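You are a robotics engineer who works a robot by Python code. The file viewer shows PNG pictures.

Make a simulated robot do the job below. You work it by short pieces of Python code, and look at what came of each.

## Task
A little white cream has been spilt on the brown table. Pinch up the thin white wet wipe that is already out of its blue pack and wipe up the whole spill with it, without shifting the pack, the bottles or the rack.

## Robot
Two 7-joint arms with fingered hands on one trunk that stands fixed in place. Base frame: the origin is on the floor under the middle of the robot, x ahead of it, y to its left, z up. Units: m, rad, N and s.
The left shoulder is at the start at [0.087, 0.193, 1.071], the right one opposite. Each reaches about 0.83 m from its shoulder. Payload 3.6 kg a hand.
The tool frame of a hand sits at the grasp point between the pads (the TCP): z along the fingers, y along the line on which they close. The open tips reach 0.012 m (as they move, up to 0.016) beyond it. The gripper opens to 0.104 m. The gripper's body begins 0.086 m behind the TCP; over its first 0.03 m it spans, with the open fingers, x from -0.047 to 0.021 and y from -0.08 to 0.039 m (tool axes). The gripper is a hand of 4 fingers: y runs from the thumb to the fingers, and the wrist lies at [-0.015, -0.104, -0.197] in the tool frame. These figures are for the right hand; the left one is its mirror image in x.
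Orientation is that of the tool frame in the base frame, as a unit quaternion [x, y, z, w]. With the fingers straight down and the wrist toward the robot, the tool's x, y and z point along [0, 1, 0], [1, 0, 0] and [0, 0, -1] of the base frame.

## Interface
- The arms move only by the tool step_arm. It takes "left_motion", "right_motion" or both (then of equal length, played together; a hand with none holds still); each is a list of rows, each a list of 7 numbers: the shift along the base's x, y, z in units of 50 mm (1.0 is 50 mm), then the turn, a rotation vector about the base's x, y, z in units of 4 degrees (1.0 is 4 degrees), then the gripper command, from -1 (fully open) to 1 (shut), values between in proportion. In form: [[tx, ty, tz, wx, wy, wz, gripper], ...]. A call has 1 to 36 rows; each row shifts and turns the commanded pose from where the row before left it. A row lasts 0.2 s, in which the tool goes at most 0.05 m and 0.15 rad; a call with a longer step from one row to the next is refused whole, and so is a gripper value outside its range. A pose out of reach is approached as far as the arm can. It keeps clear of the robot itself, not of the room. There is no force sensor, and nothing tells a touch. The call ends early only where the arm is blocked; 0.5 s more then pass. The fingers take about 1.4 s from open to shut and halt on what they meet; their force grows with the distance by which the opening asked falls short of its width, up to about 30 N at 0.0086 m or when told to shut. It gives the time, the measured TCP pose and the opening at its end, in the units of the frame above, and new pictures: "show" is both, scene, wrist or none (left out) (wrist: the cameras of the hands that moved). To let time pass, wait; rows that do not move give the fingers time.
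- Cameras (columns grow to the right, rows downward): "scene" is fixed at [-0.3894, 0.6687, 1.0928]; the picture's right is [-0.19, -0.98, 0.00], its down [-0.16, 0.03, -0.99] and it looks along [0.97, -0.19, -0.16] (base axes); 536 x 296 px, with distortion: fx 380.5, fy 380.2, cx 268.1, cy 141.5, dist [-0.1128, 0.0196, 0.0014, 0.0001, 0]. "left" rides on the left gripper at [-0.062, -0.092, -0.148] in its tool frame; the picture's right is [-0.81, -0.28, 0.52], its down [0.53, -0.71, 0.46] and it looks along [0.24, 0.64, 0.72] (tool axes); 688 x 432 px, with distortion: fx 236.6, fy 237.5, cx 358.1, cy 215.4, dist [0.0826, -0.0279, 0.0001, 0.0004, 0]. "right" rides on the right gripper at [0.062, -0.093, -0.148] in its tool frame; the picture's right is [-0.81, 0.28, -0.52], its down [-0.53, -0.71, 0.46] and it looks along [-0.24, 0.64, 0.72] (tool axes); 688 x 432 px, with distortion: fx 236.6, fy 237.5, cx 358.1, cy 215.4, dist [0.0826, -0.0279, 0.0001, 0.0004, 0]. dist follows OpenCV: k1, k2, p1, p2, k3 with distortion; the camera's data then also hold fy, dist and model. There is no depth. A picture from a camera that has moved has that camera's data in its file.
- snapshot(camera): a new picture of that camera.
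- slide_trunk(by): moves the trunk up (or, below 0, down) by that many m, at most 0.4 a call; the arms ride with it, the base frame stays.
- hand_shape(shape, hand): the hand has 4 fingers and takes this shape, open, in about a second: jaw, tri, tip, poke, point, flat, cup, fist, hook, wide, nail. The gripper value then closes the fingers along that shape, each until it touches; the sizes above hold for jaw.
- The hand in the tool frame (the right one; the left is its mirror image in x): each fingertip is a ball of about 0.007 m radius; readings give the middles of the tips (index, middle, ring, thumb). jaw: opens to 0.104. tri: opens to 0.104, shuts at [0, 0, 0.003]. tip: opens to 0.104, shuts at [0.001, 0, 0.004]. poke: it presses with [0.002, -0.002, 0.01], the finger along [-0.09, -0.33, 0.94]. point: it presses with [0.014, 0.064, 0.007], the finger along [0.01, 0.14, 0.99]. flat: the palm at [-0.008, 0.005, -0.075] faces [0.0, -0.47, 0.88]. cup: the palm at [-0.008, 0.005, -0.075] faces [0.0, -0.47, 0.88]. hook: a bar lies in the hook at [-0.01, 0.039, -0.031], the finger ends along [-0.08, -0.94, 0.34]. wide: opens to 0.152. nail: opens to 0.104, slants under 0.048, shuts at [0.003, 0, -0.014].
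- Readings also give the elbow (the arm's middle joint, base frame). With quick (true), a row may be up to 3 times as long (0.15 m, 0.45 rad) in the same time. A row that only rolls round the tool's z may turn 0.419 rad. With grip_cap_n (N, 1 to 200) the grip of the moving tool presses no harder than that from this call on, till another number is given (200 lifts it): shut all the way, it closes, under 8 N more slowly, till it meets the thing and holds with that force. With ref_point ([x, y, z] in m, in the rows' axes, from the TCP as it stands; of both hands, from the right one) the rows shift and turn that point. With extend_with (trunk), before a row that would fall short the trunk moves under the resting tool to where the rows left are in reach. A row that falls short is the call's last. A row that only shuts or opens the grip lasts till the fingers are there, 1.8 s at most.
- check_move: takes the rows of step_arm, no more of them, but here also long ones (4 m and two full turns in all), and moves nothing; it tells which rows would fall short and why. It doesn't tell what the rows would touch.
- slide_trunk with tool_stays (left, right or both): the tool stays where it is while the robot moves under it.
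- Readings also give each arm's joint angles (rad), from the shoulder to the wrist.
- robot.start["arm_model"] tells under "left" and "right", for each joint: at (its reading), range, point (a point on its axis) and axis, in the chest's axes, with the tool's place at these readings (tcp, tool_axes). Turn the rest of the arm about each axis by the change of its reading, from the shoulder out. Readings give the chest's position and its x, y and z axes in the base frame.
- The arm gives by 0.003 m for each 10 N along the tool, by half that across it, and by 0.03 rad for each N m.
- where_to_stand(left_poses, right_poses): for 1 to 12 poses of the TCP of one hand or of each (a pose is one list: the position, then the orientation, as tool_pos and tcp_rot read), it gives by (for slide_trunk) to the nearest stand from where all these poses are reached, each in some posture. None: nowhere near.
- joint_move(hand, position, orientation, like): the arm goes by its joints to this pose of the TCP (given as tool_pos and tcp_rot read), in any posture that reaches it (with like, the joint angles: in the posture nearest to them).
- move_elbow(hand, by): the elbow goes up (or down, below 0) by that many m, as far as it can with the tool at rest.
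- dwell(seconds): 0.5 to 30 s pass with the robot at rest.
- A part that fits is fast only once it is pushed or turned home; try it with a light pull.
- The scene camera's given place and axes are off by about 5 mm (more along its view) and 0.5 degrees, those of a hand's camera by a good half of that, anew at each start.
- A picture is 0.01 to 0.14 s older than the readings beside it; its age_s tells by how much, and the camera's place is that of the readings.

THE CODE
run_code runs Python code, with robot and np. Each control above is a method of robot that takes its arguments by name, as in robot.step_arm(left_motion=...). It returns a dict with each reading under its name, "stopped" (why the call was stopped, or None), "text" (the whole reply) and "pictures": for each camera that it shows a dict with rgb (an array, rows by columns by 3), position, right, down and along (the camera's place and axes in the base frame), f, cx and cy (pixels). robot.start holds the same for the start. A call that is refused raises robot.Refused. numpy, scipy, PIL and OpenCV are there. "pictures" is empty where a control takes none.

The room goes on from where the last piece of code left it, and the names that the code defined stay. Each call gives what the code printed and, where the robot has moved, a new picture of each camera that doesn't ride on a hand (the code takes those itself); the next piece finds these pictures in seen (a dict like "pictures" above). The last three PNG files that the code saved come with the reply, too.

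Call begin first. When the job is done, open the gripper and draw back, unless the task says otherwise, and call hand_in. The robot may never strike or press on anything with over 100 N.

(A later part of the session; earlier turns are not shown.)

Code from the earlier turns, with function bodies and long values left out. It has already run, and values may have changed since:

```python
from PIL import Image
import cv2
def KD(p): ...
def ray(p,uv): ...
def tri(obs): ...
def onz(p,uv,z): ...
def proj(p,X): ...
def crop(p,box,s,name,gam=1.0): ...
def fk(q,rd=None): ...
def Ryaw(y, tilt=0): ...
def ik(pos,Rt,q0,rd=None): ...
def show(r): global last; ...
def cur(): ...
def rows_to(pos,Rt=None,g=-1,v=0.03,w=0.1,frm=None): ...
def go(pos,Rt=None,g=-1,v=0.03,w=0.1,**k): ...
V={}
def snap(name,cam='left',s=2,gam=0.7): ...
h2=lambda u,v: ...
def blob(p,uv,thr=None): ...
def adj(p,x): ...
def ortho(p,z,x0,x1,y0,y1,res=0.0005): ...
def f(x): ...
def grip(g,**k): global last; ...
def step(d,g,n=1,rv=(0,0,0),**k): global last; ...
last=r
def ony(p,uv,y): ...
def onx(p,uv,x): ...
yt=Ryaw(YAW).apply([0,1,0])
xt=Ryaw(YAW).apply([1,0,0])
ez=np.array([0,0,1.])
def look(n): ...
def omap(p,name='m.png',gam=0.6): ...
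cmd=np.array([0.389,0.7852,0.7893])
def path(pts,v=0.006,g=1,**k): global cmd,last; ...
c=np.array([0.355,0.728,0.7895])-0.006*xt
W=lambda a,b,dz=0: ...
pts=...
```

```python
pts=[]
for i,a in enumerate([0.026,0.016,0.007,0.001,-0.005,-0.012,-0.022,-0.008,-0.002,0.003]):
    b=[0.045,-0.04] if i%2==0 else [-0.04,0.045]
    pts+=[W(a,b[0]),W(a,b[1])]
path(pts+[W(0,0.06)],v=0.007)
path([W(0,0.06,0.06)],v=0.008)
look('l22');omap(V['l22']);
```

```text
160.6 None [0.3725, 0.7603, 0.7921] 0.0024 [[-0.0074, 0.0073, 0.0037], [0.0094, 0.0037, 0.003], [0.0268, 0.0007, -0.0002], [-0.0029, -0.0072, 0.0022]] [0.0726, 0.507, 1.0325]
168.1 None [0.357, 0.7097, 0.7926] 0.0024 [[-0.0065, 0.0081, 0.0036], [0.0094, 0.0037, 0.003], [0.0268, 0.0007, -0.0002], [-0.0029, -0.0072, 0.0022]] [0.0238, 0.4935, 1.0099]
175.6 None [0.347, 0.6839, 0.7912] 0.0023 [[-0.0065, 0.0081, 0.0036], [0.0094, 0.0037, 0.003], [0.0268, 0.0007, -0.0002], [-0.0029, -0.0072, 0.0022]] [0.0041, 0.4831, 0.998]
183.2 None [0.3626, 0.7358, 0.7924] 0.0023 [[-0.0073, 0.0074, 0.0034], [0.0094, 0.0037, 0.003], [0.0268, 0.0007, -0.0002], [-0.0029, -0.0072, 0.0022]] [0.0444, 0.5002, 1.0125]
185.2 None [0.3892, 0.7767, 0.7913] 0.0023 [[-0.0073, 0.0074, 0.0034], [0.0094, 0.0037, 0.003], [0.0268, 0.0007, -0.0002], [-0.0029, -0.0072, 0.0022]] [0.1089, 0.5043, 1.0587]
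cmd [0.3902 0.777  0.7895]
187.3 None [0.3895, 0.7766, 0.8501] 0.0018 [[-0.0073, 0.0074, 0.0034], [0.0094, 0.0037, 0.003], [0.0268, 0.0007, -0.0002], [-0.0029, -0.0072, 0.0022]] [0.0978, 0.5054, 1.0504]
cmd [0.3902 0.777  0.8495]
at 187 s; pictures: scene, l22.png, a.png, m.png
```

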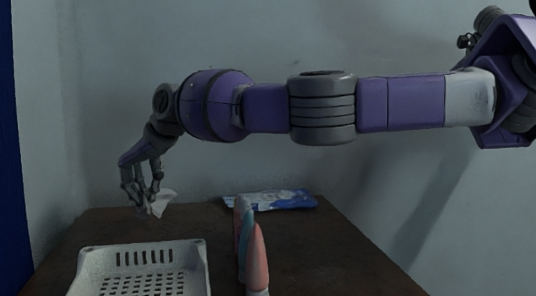

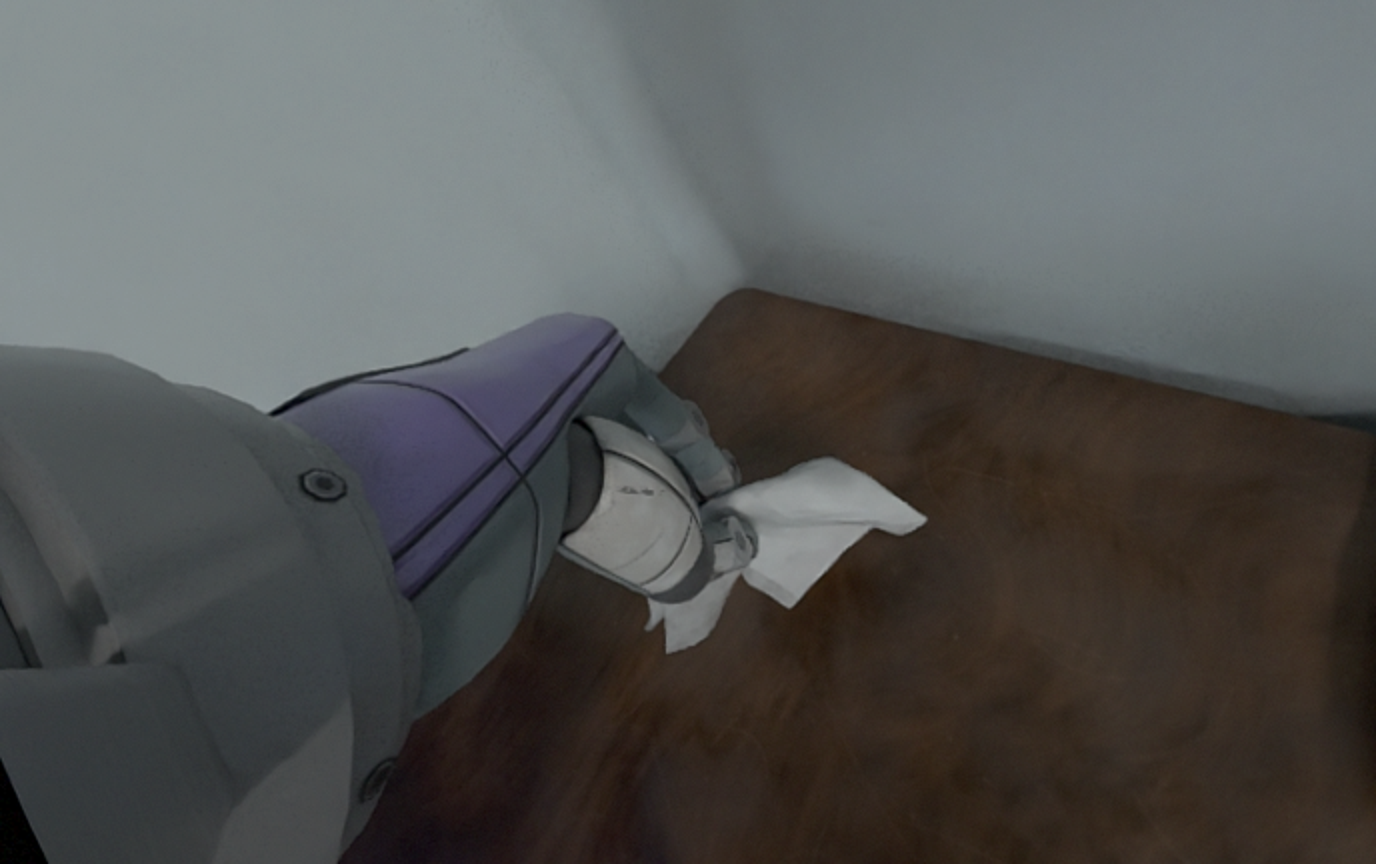

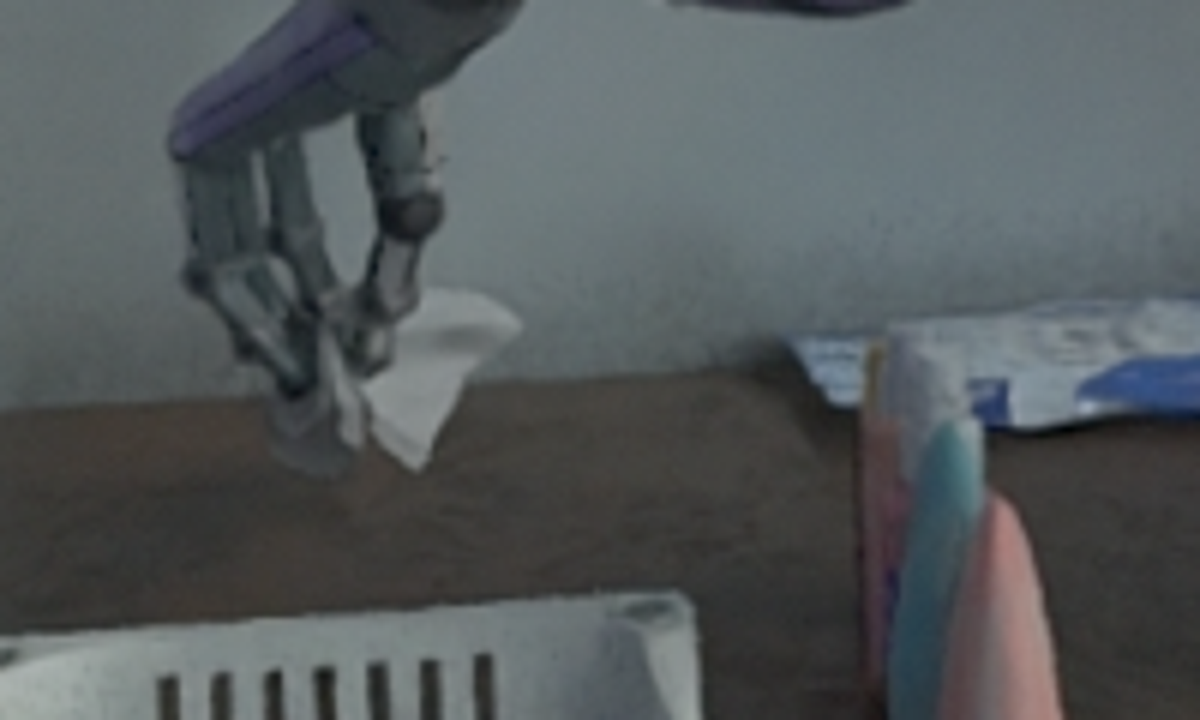

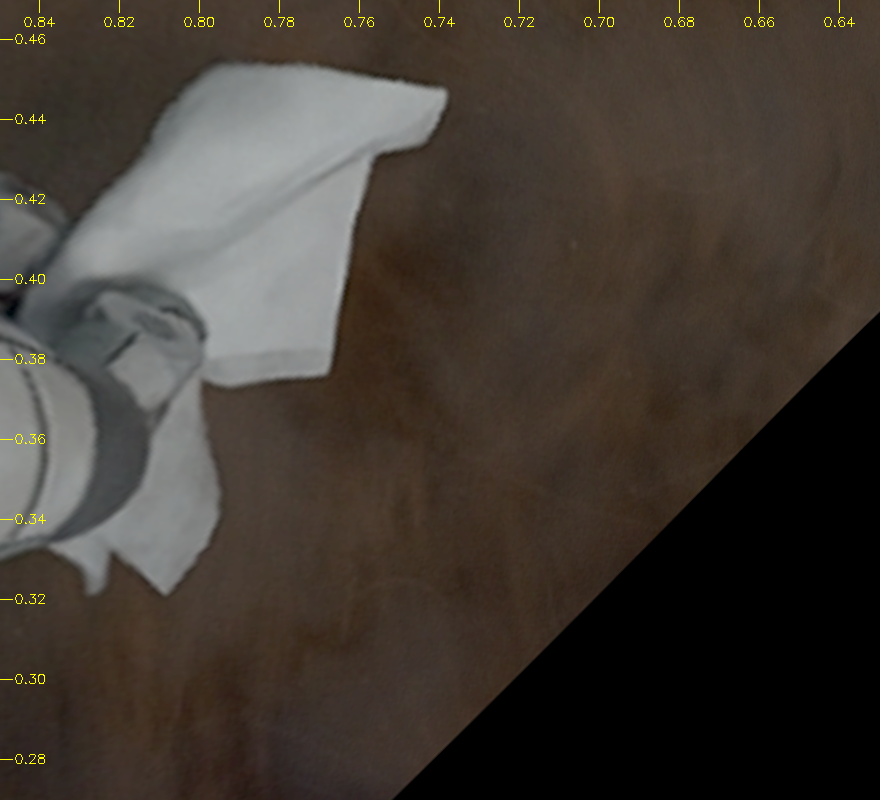

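```python
go([0.345,0.775,0.87],Ryaw(30),g=1,v=0.015,w=0.06)
snap('l23')
a=omap(V['l23'],'m.png');b=omap(V['l2'],'m0.png')
def enh(o):
    g=o.astype(float);return np.clip((g-45)*3,0,255).astype(np.uint8)
Image.fromarray(np.concatenate([enh(b),enh(a)],1)).save('a.png')
```

```text
t 189.6 stopped None pos [0.346, 0.7737, 0.87] rot [0.499, 0.867, -0.002, 0.0] w 0.0018 elbow [0.0781, 0.5045, 1.0363] q [-0.195, 1.395, 1.091, 0.902, 1.501, -1.105, -0.342] chest [0.0713, -0.0009, 1.0758]
at 190 s; pictures: scene, m.png, m0.png, a.png
```

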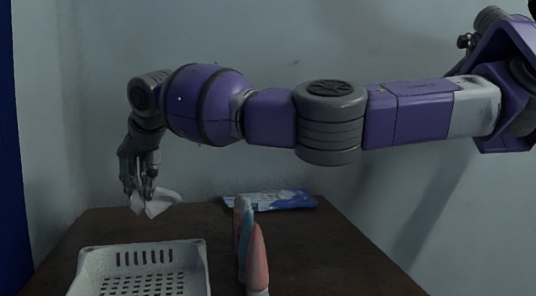

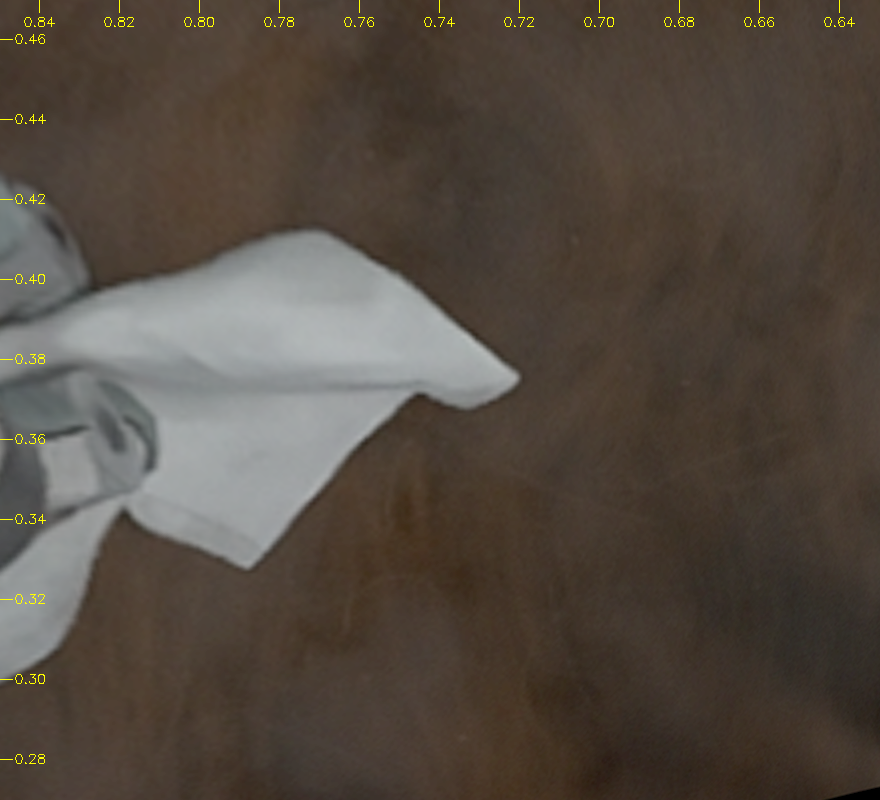

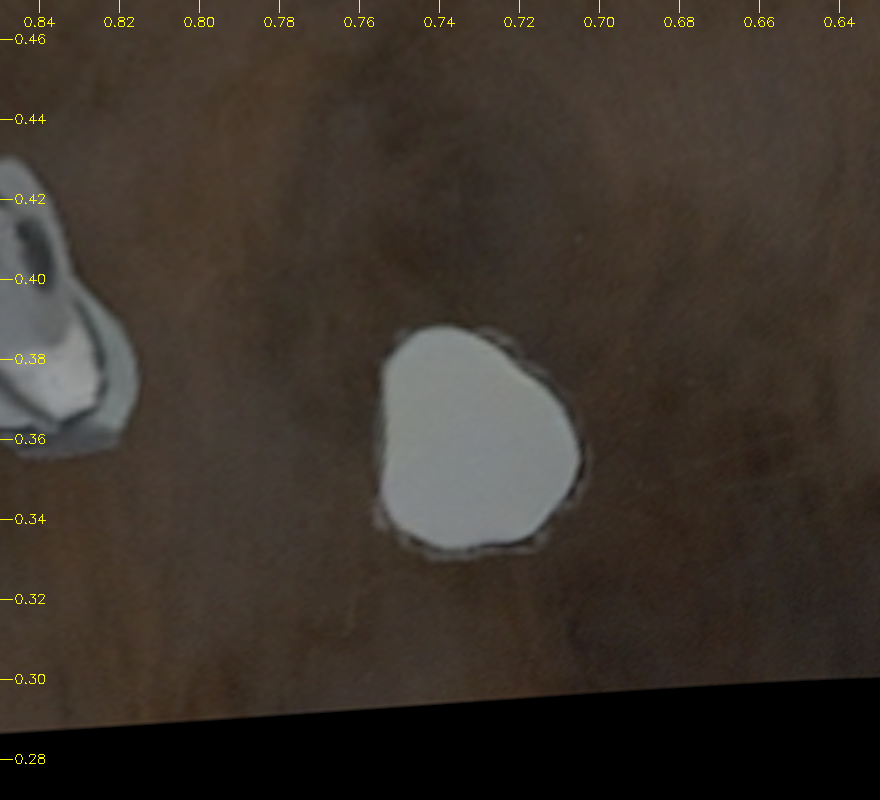

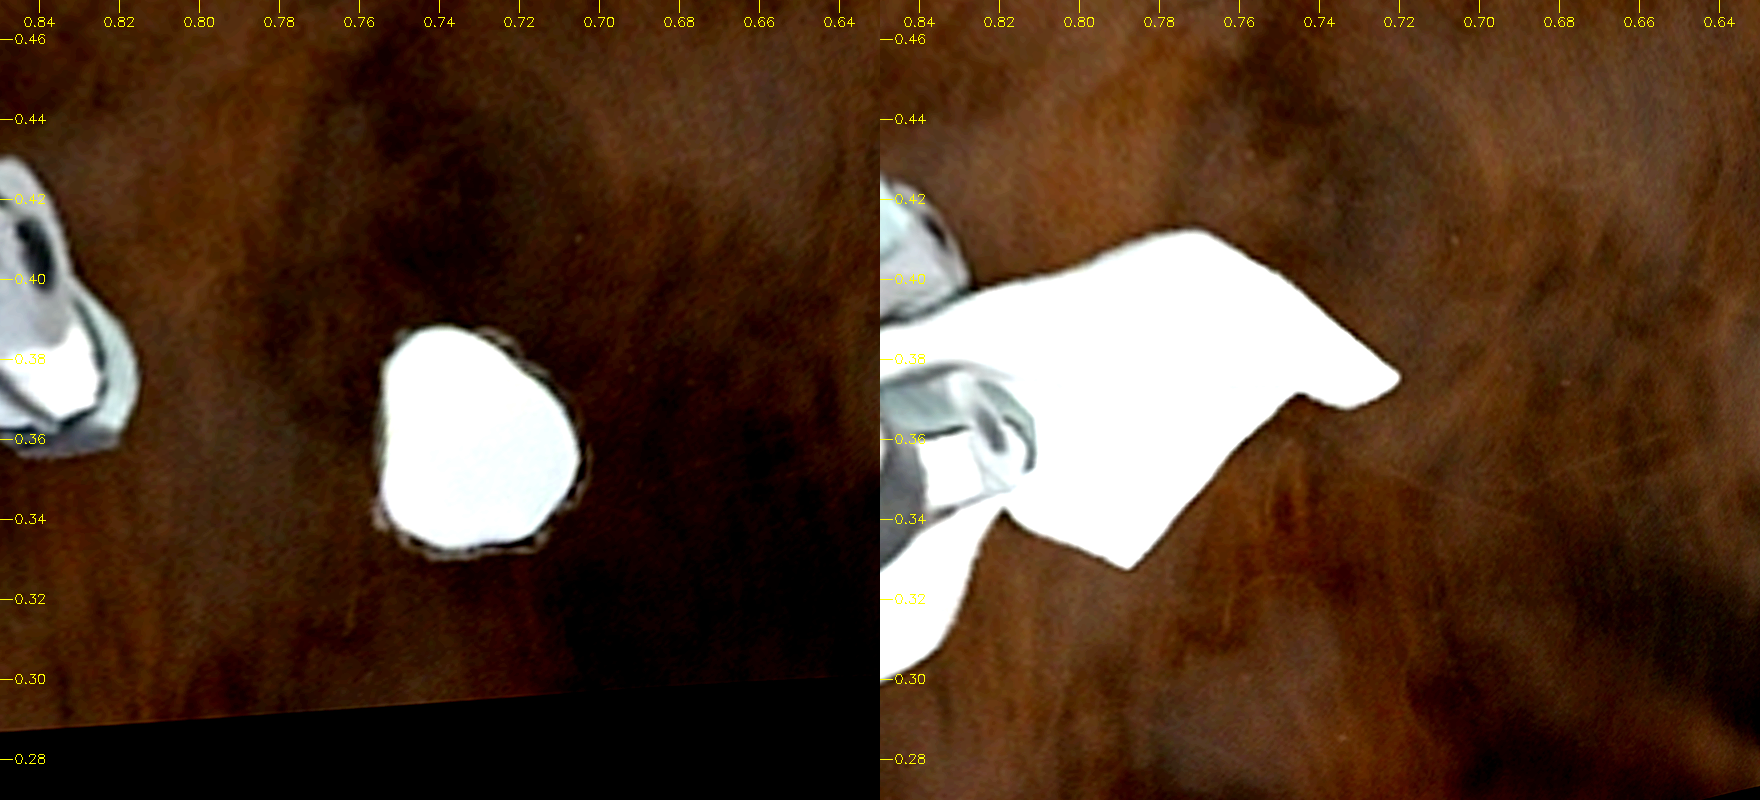

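```python
go([0.455,0.75,0.86],Ryaw(60),g=1,v=0.015,w=0.06)
go([0.455,0.75,0.798],Ryaw(60),g=1,v=0.008)
r=robot.step_arm(left_motion=[[0,0,0,0,0,0,g] for g in [0.7,0.4,0.1,-0.2,-0.2,-0.2]]);show(r)
go([0.45,0.75,0.88],Ryaw(60),g=-0.2,v=0.01)
look('l24')
```

```text
t 191.9 stopped None pos [0.4543, 0.75, 0.8615] rot [0.259, 0.966, 0.0, 0.0] w 0.0018 elbow [0.1557, 0.4972, 1.091] q [-0.452, 1.724, 0.841, 0.929, 1.372, -0.904, 0.672] chest [0.0706, 0.0004, 1.0825]
t 194.0 stopped None pos [0.4541, 0.7499, 0.7961] rot [0.261, 0.965, 0.001, -0.001] w 0.0018 elbow [0.1726, 0.4919, 1.0765] q [-0.658, 1.778, 0.768, 0.874, 1.515, -0.698, 0.723] chest [0.0707, 0.0004, 1.0825]
t 201.6 stopped None pos [0.4542, 0.7499, 0.7964] rot [0.261, 0.965, 0.001, -0.001] w 0.064 elbow [0.1726, 0.4919, 1.0765] q [-0.658, 1.778, 0.768, 0.876, 1.515, -0.698, 0.723] chest [0.0707, 0.0004, 1.0825]
t 203.9 stopped None pos [0.4509, 0.7511, 0.8791] rot [0.257, 0.966, 0.0, -0.001] w 0.064 elbow [0.1502, 0.5011, 1.0929] q [-0.361, 1.709, 0.826, 0.948, 1.333, -0.965, 0.661] chest [0.0707, 0.0004, 1.0825]
at 204 s; pictures: scene, l24.png, a.png
```

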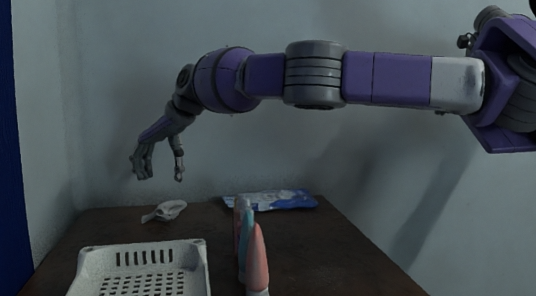

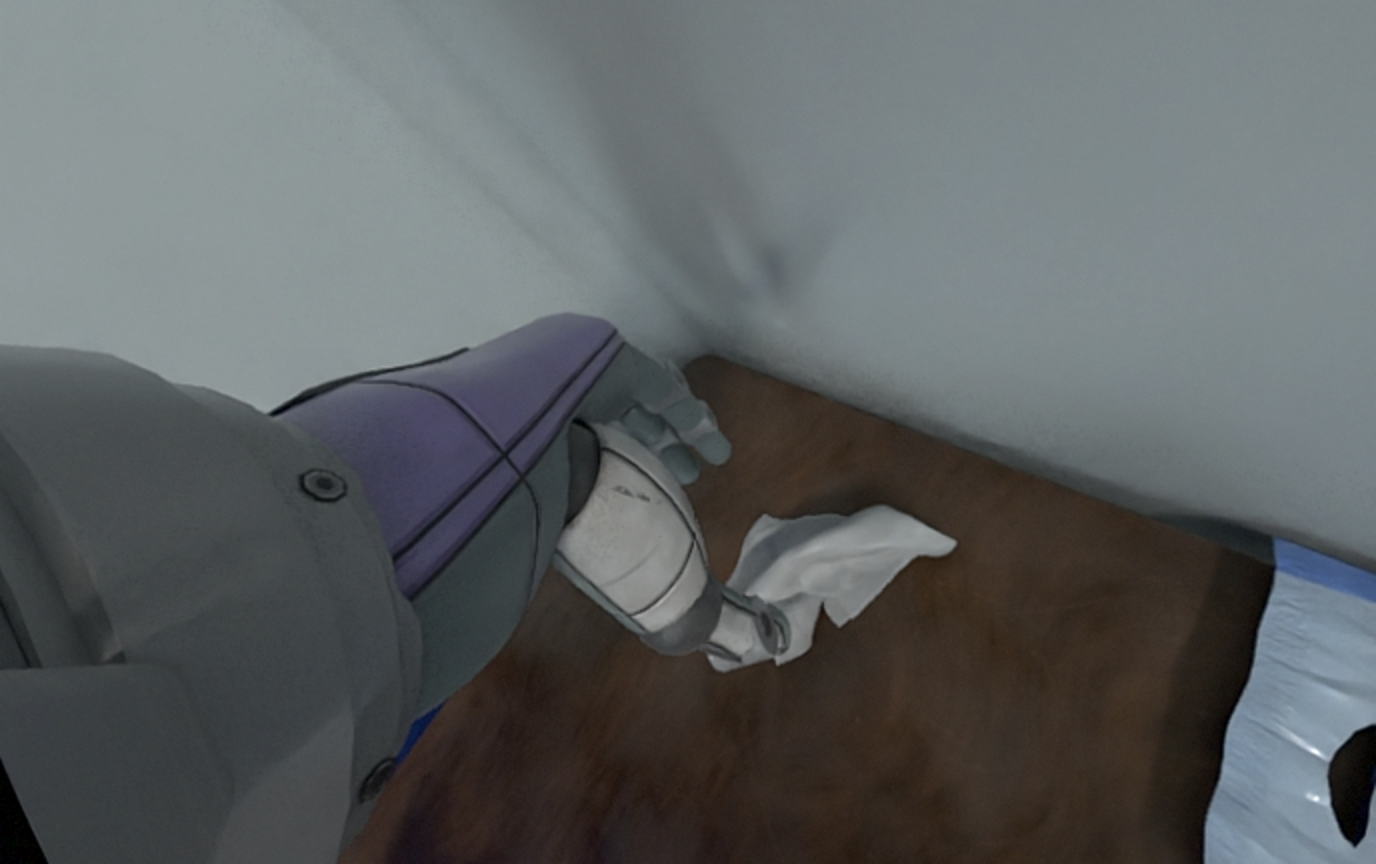

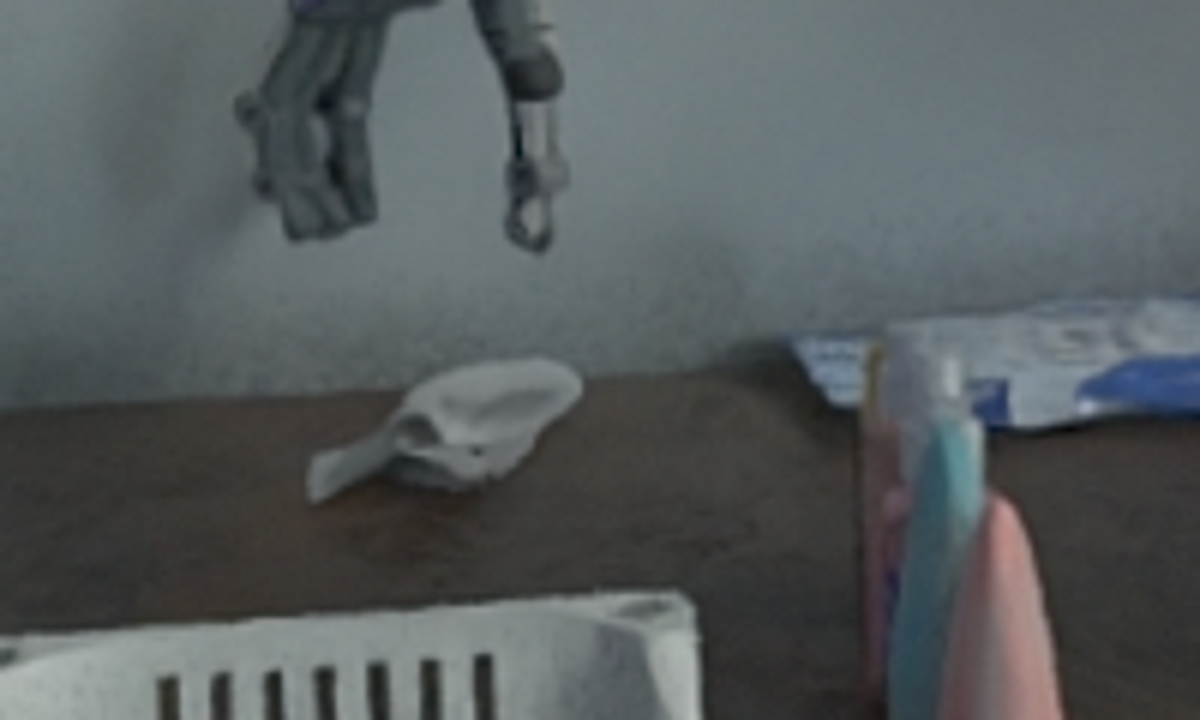

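```python
go([0.37,0.79,0.92],Ryaw(40),g=-1,v=0.02,grip_cap_n=200)
snap('l25');a=omap(V['l25'],'m.png')
go([0.40,0.70,1.0],Ryaw(30),g=-1,v=0.025)
go([0.42,0.60,1.0],Ryaw(0),g=-1,v=0.025);snap('l26')
go([0.365,0.47,1.03],Ryaw(0),g=-1,v=0.025)
q=robot.snapshot(camera='scene')['pictures']['scene']
f=lambda p:cv2.resize((255*(p['rgb'][175:296,60:340]/255.)**.7).astype(np.uint8),None,fx=4,fy=4,interpolation=cv2.INTER_CUBIC)
Image.fromarray(np.concatenate([f(V['s0']),f(q)],0)).save('a.png')
```

```text
t 205.4 stopped None pos [0.3691, 0.7888, 0.9217] rot [0.423, 0.906, -0.002, 0.003] w 0.1035 elbow [0.1079, 0.5068, 1.0718] q [-0.106, 1.541, 0.995, 0.784, 1.443, -1.119, -0.148] chest [0.0708, 0.0004, 1.0825]
t 206.7 stopped None pos [0.4, 0.7001, 1.0009] rot [0.499, 0.866, 0.003, -0.001] w 0.1035 elbow [0.0984, 0.5054, 1.065] q [0.031, 1.485, 1.164, 1.19, 1.25, -1.436, -0.01] chest [0.0706, 0.0003, 1.0825]
t 208.4 stopped None pos [0.4194, 0.5994, 0.9995] rot [0.706, 0.708, -0.003, 0.0] w 0.1035 elbow [0.092, 0.505, 1.0521] q [0.07, 1.445, 1.117, 1.396, 1.532, -1.508, -0.283] chest [0.0707, 0.0004, 1.0825]
t 210.0 stopped None pos [0.3645, 0.471, 1.0305] rot [0.708, 0.706, 0.002, -0.002] w 0.1035 elbow [0.0636, 0.4981, 1.0169] q [0.094, 1.29, 1.318, 1.995, 1.527, -1.759, 0.148] chest [0.0706, 0.0003, 1.0828]
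at 210 s; pictures: scene, m.png, l26.png, a.png
```

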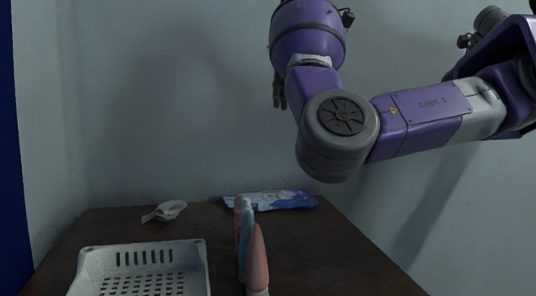

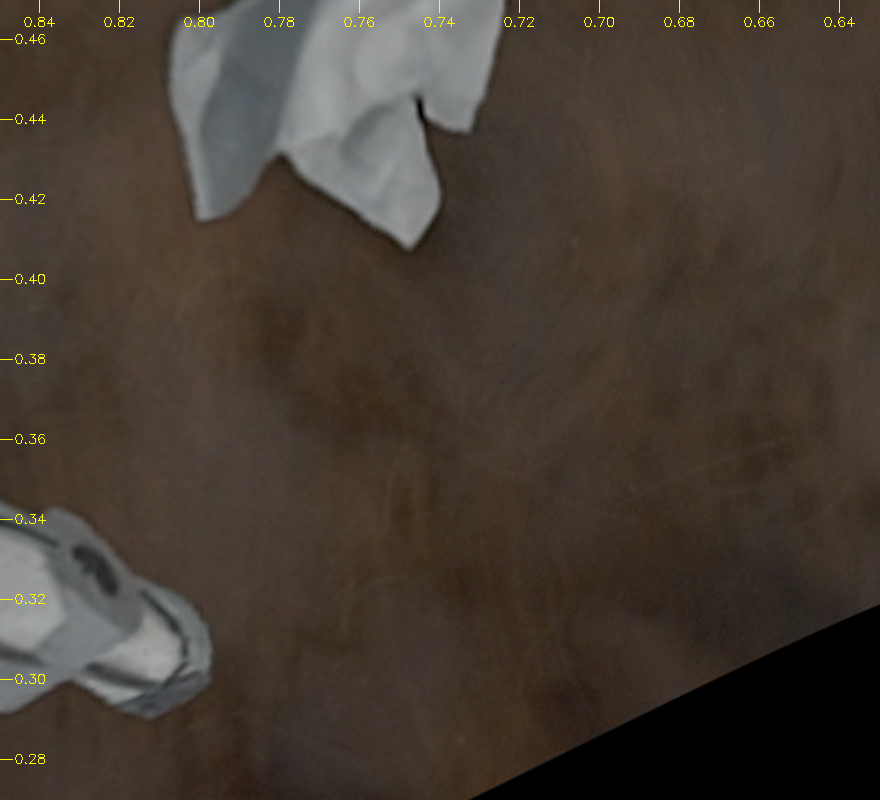

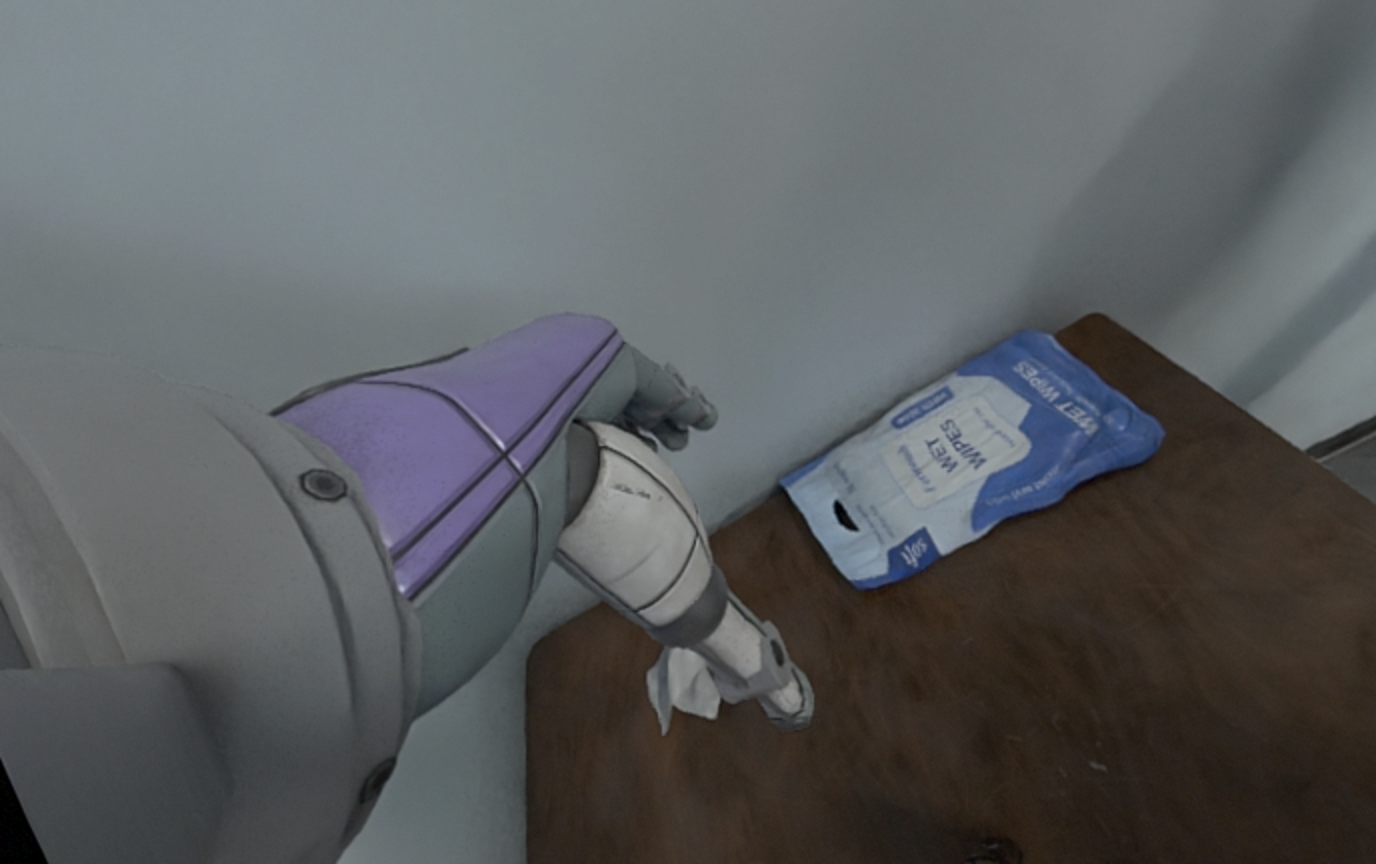

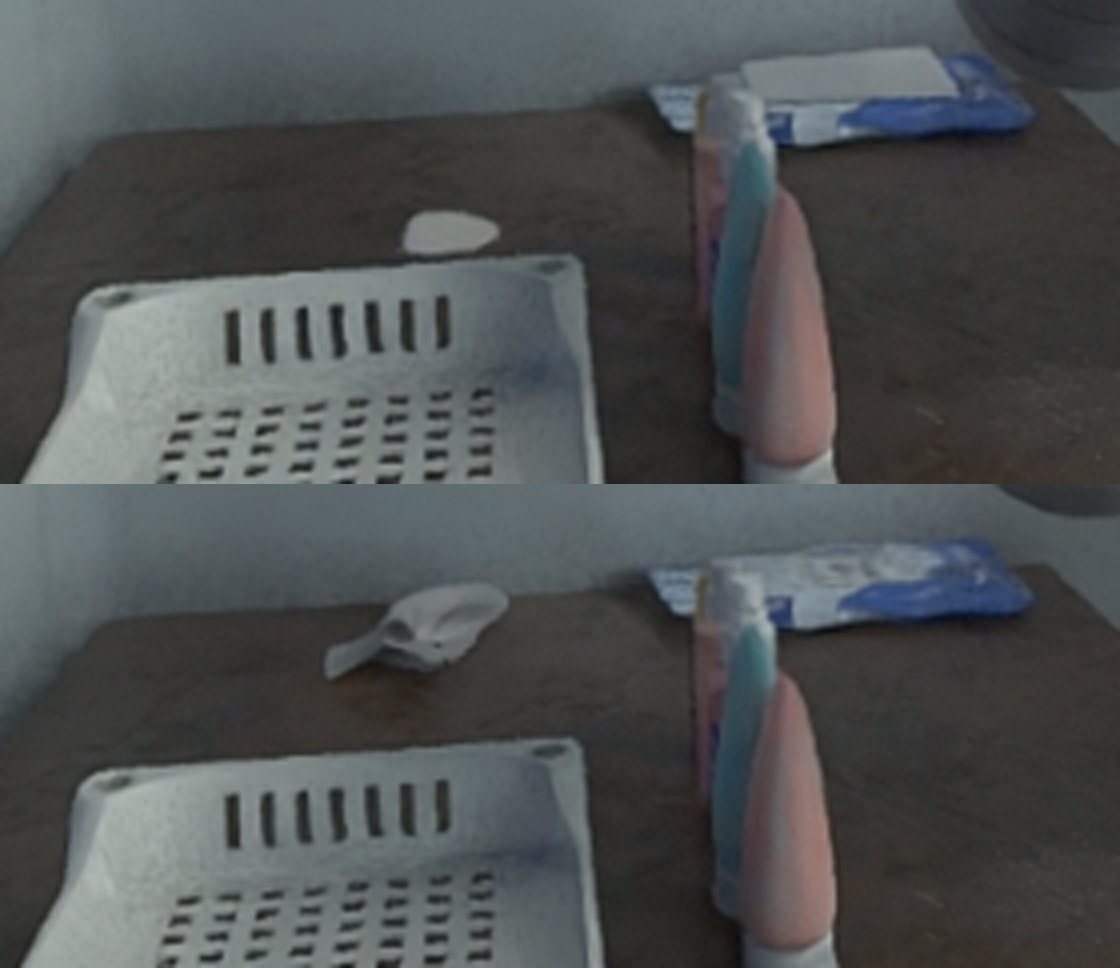

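Request:
hand_in()

```text
Handed in.
```

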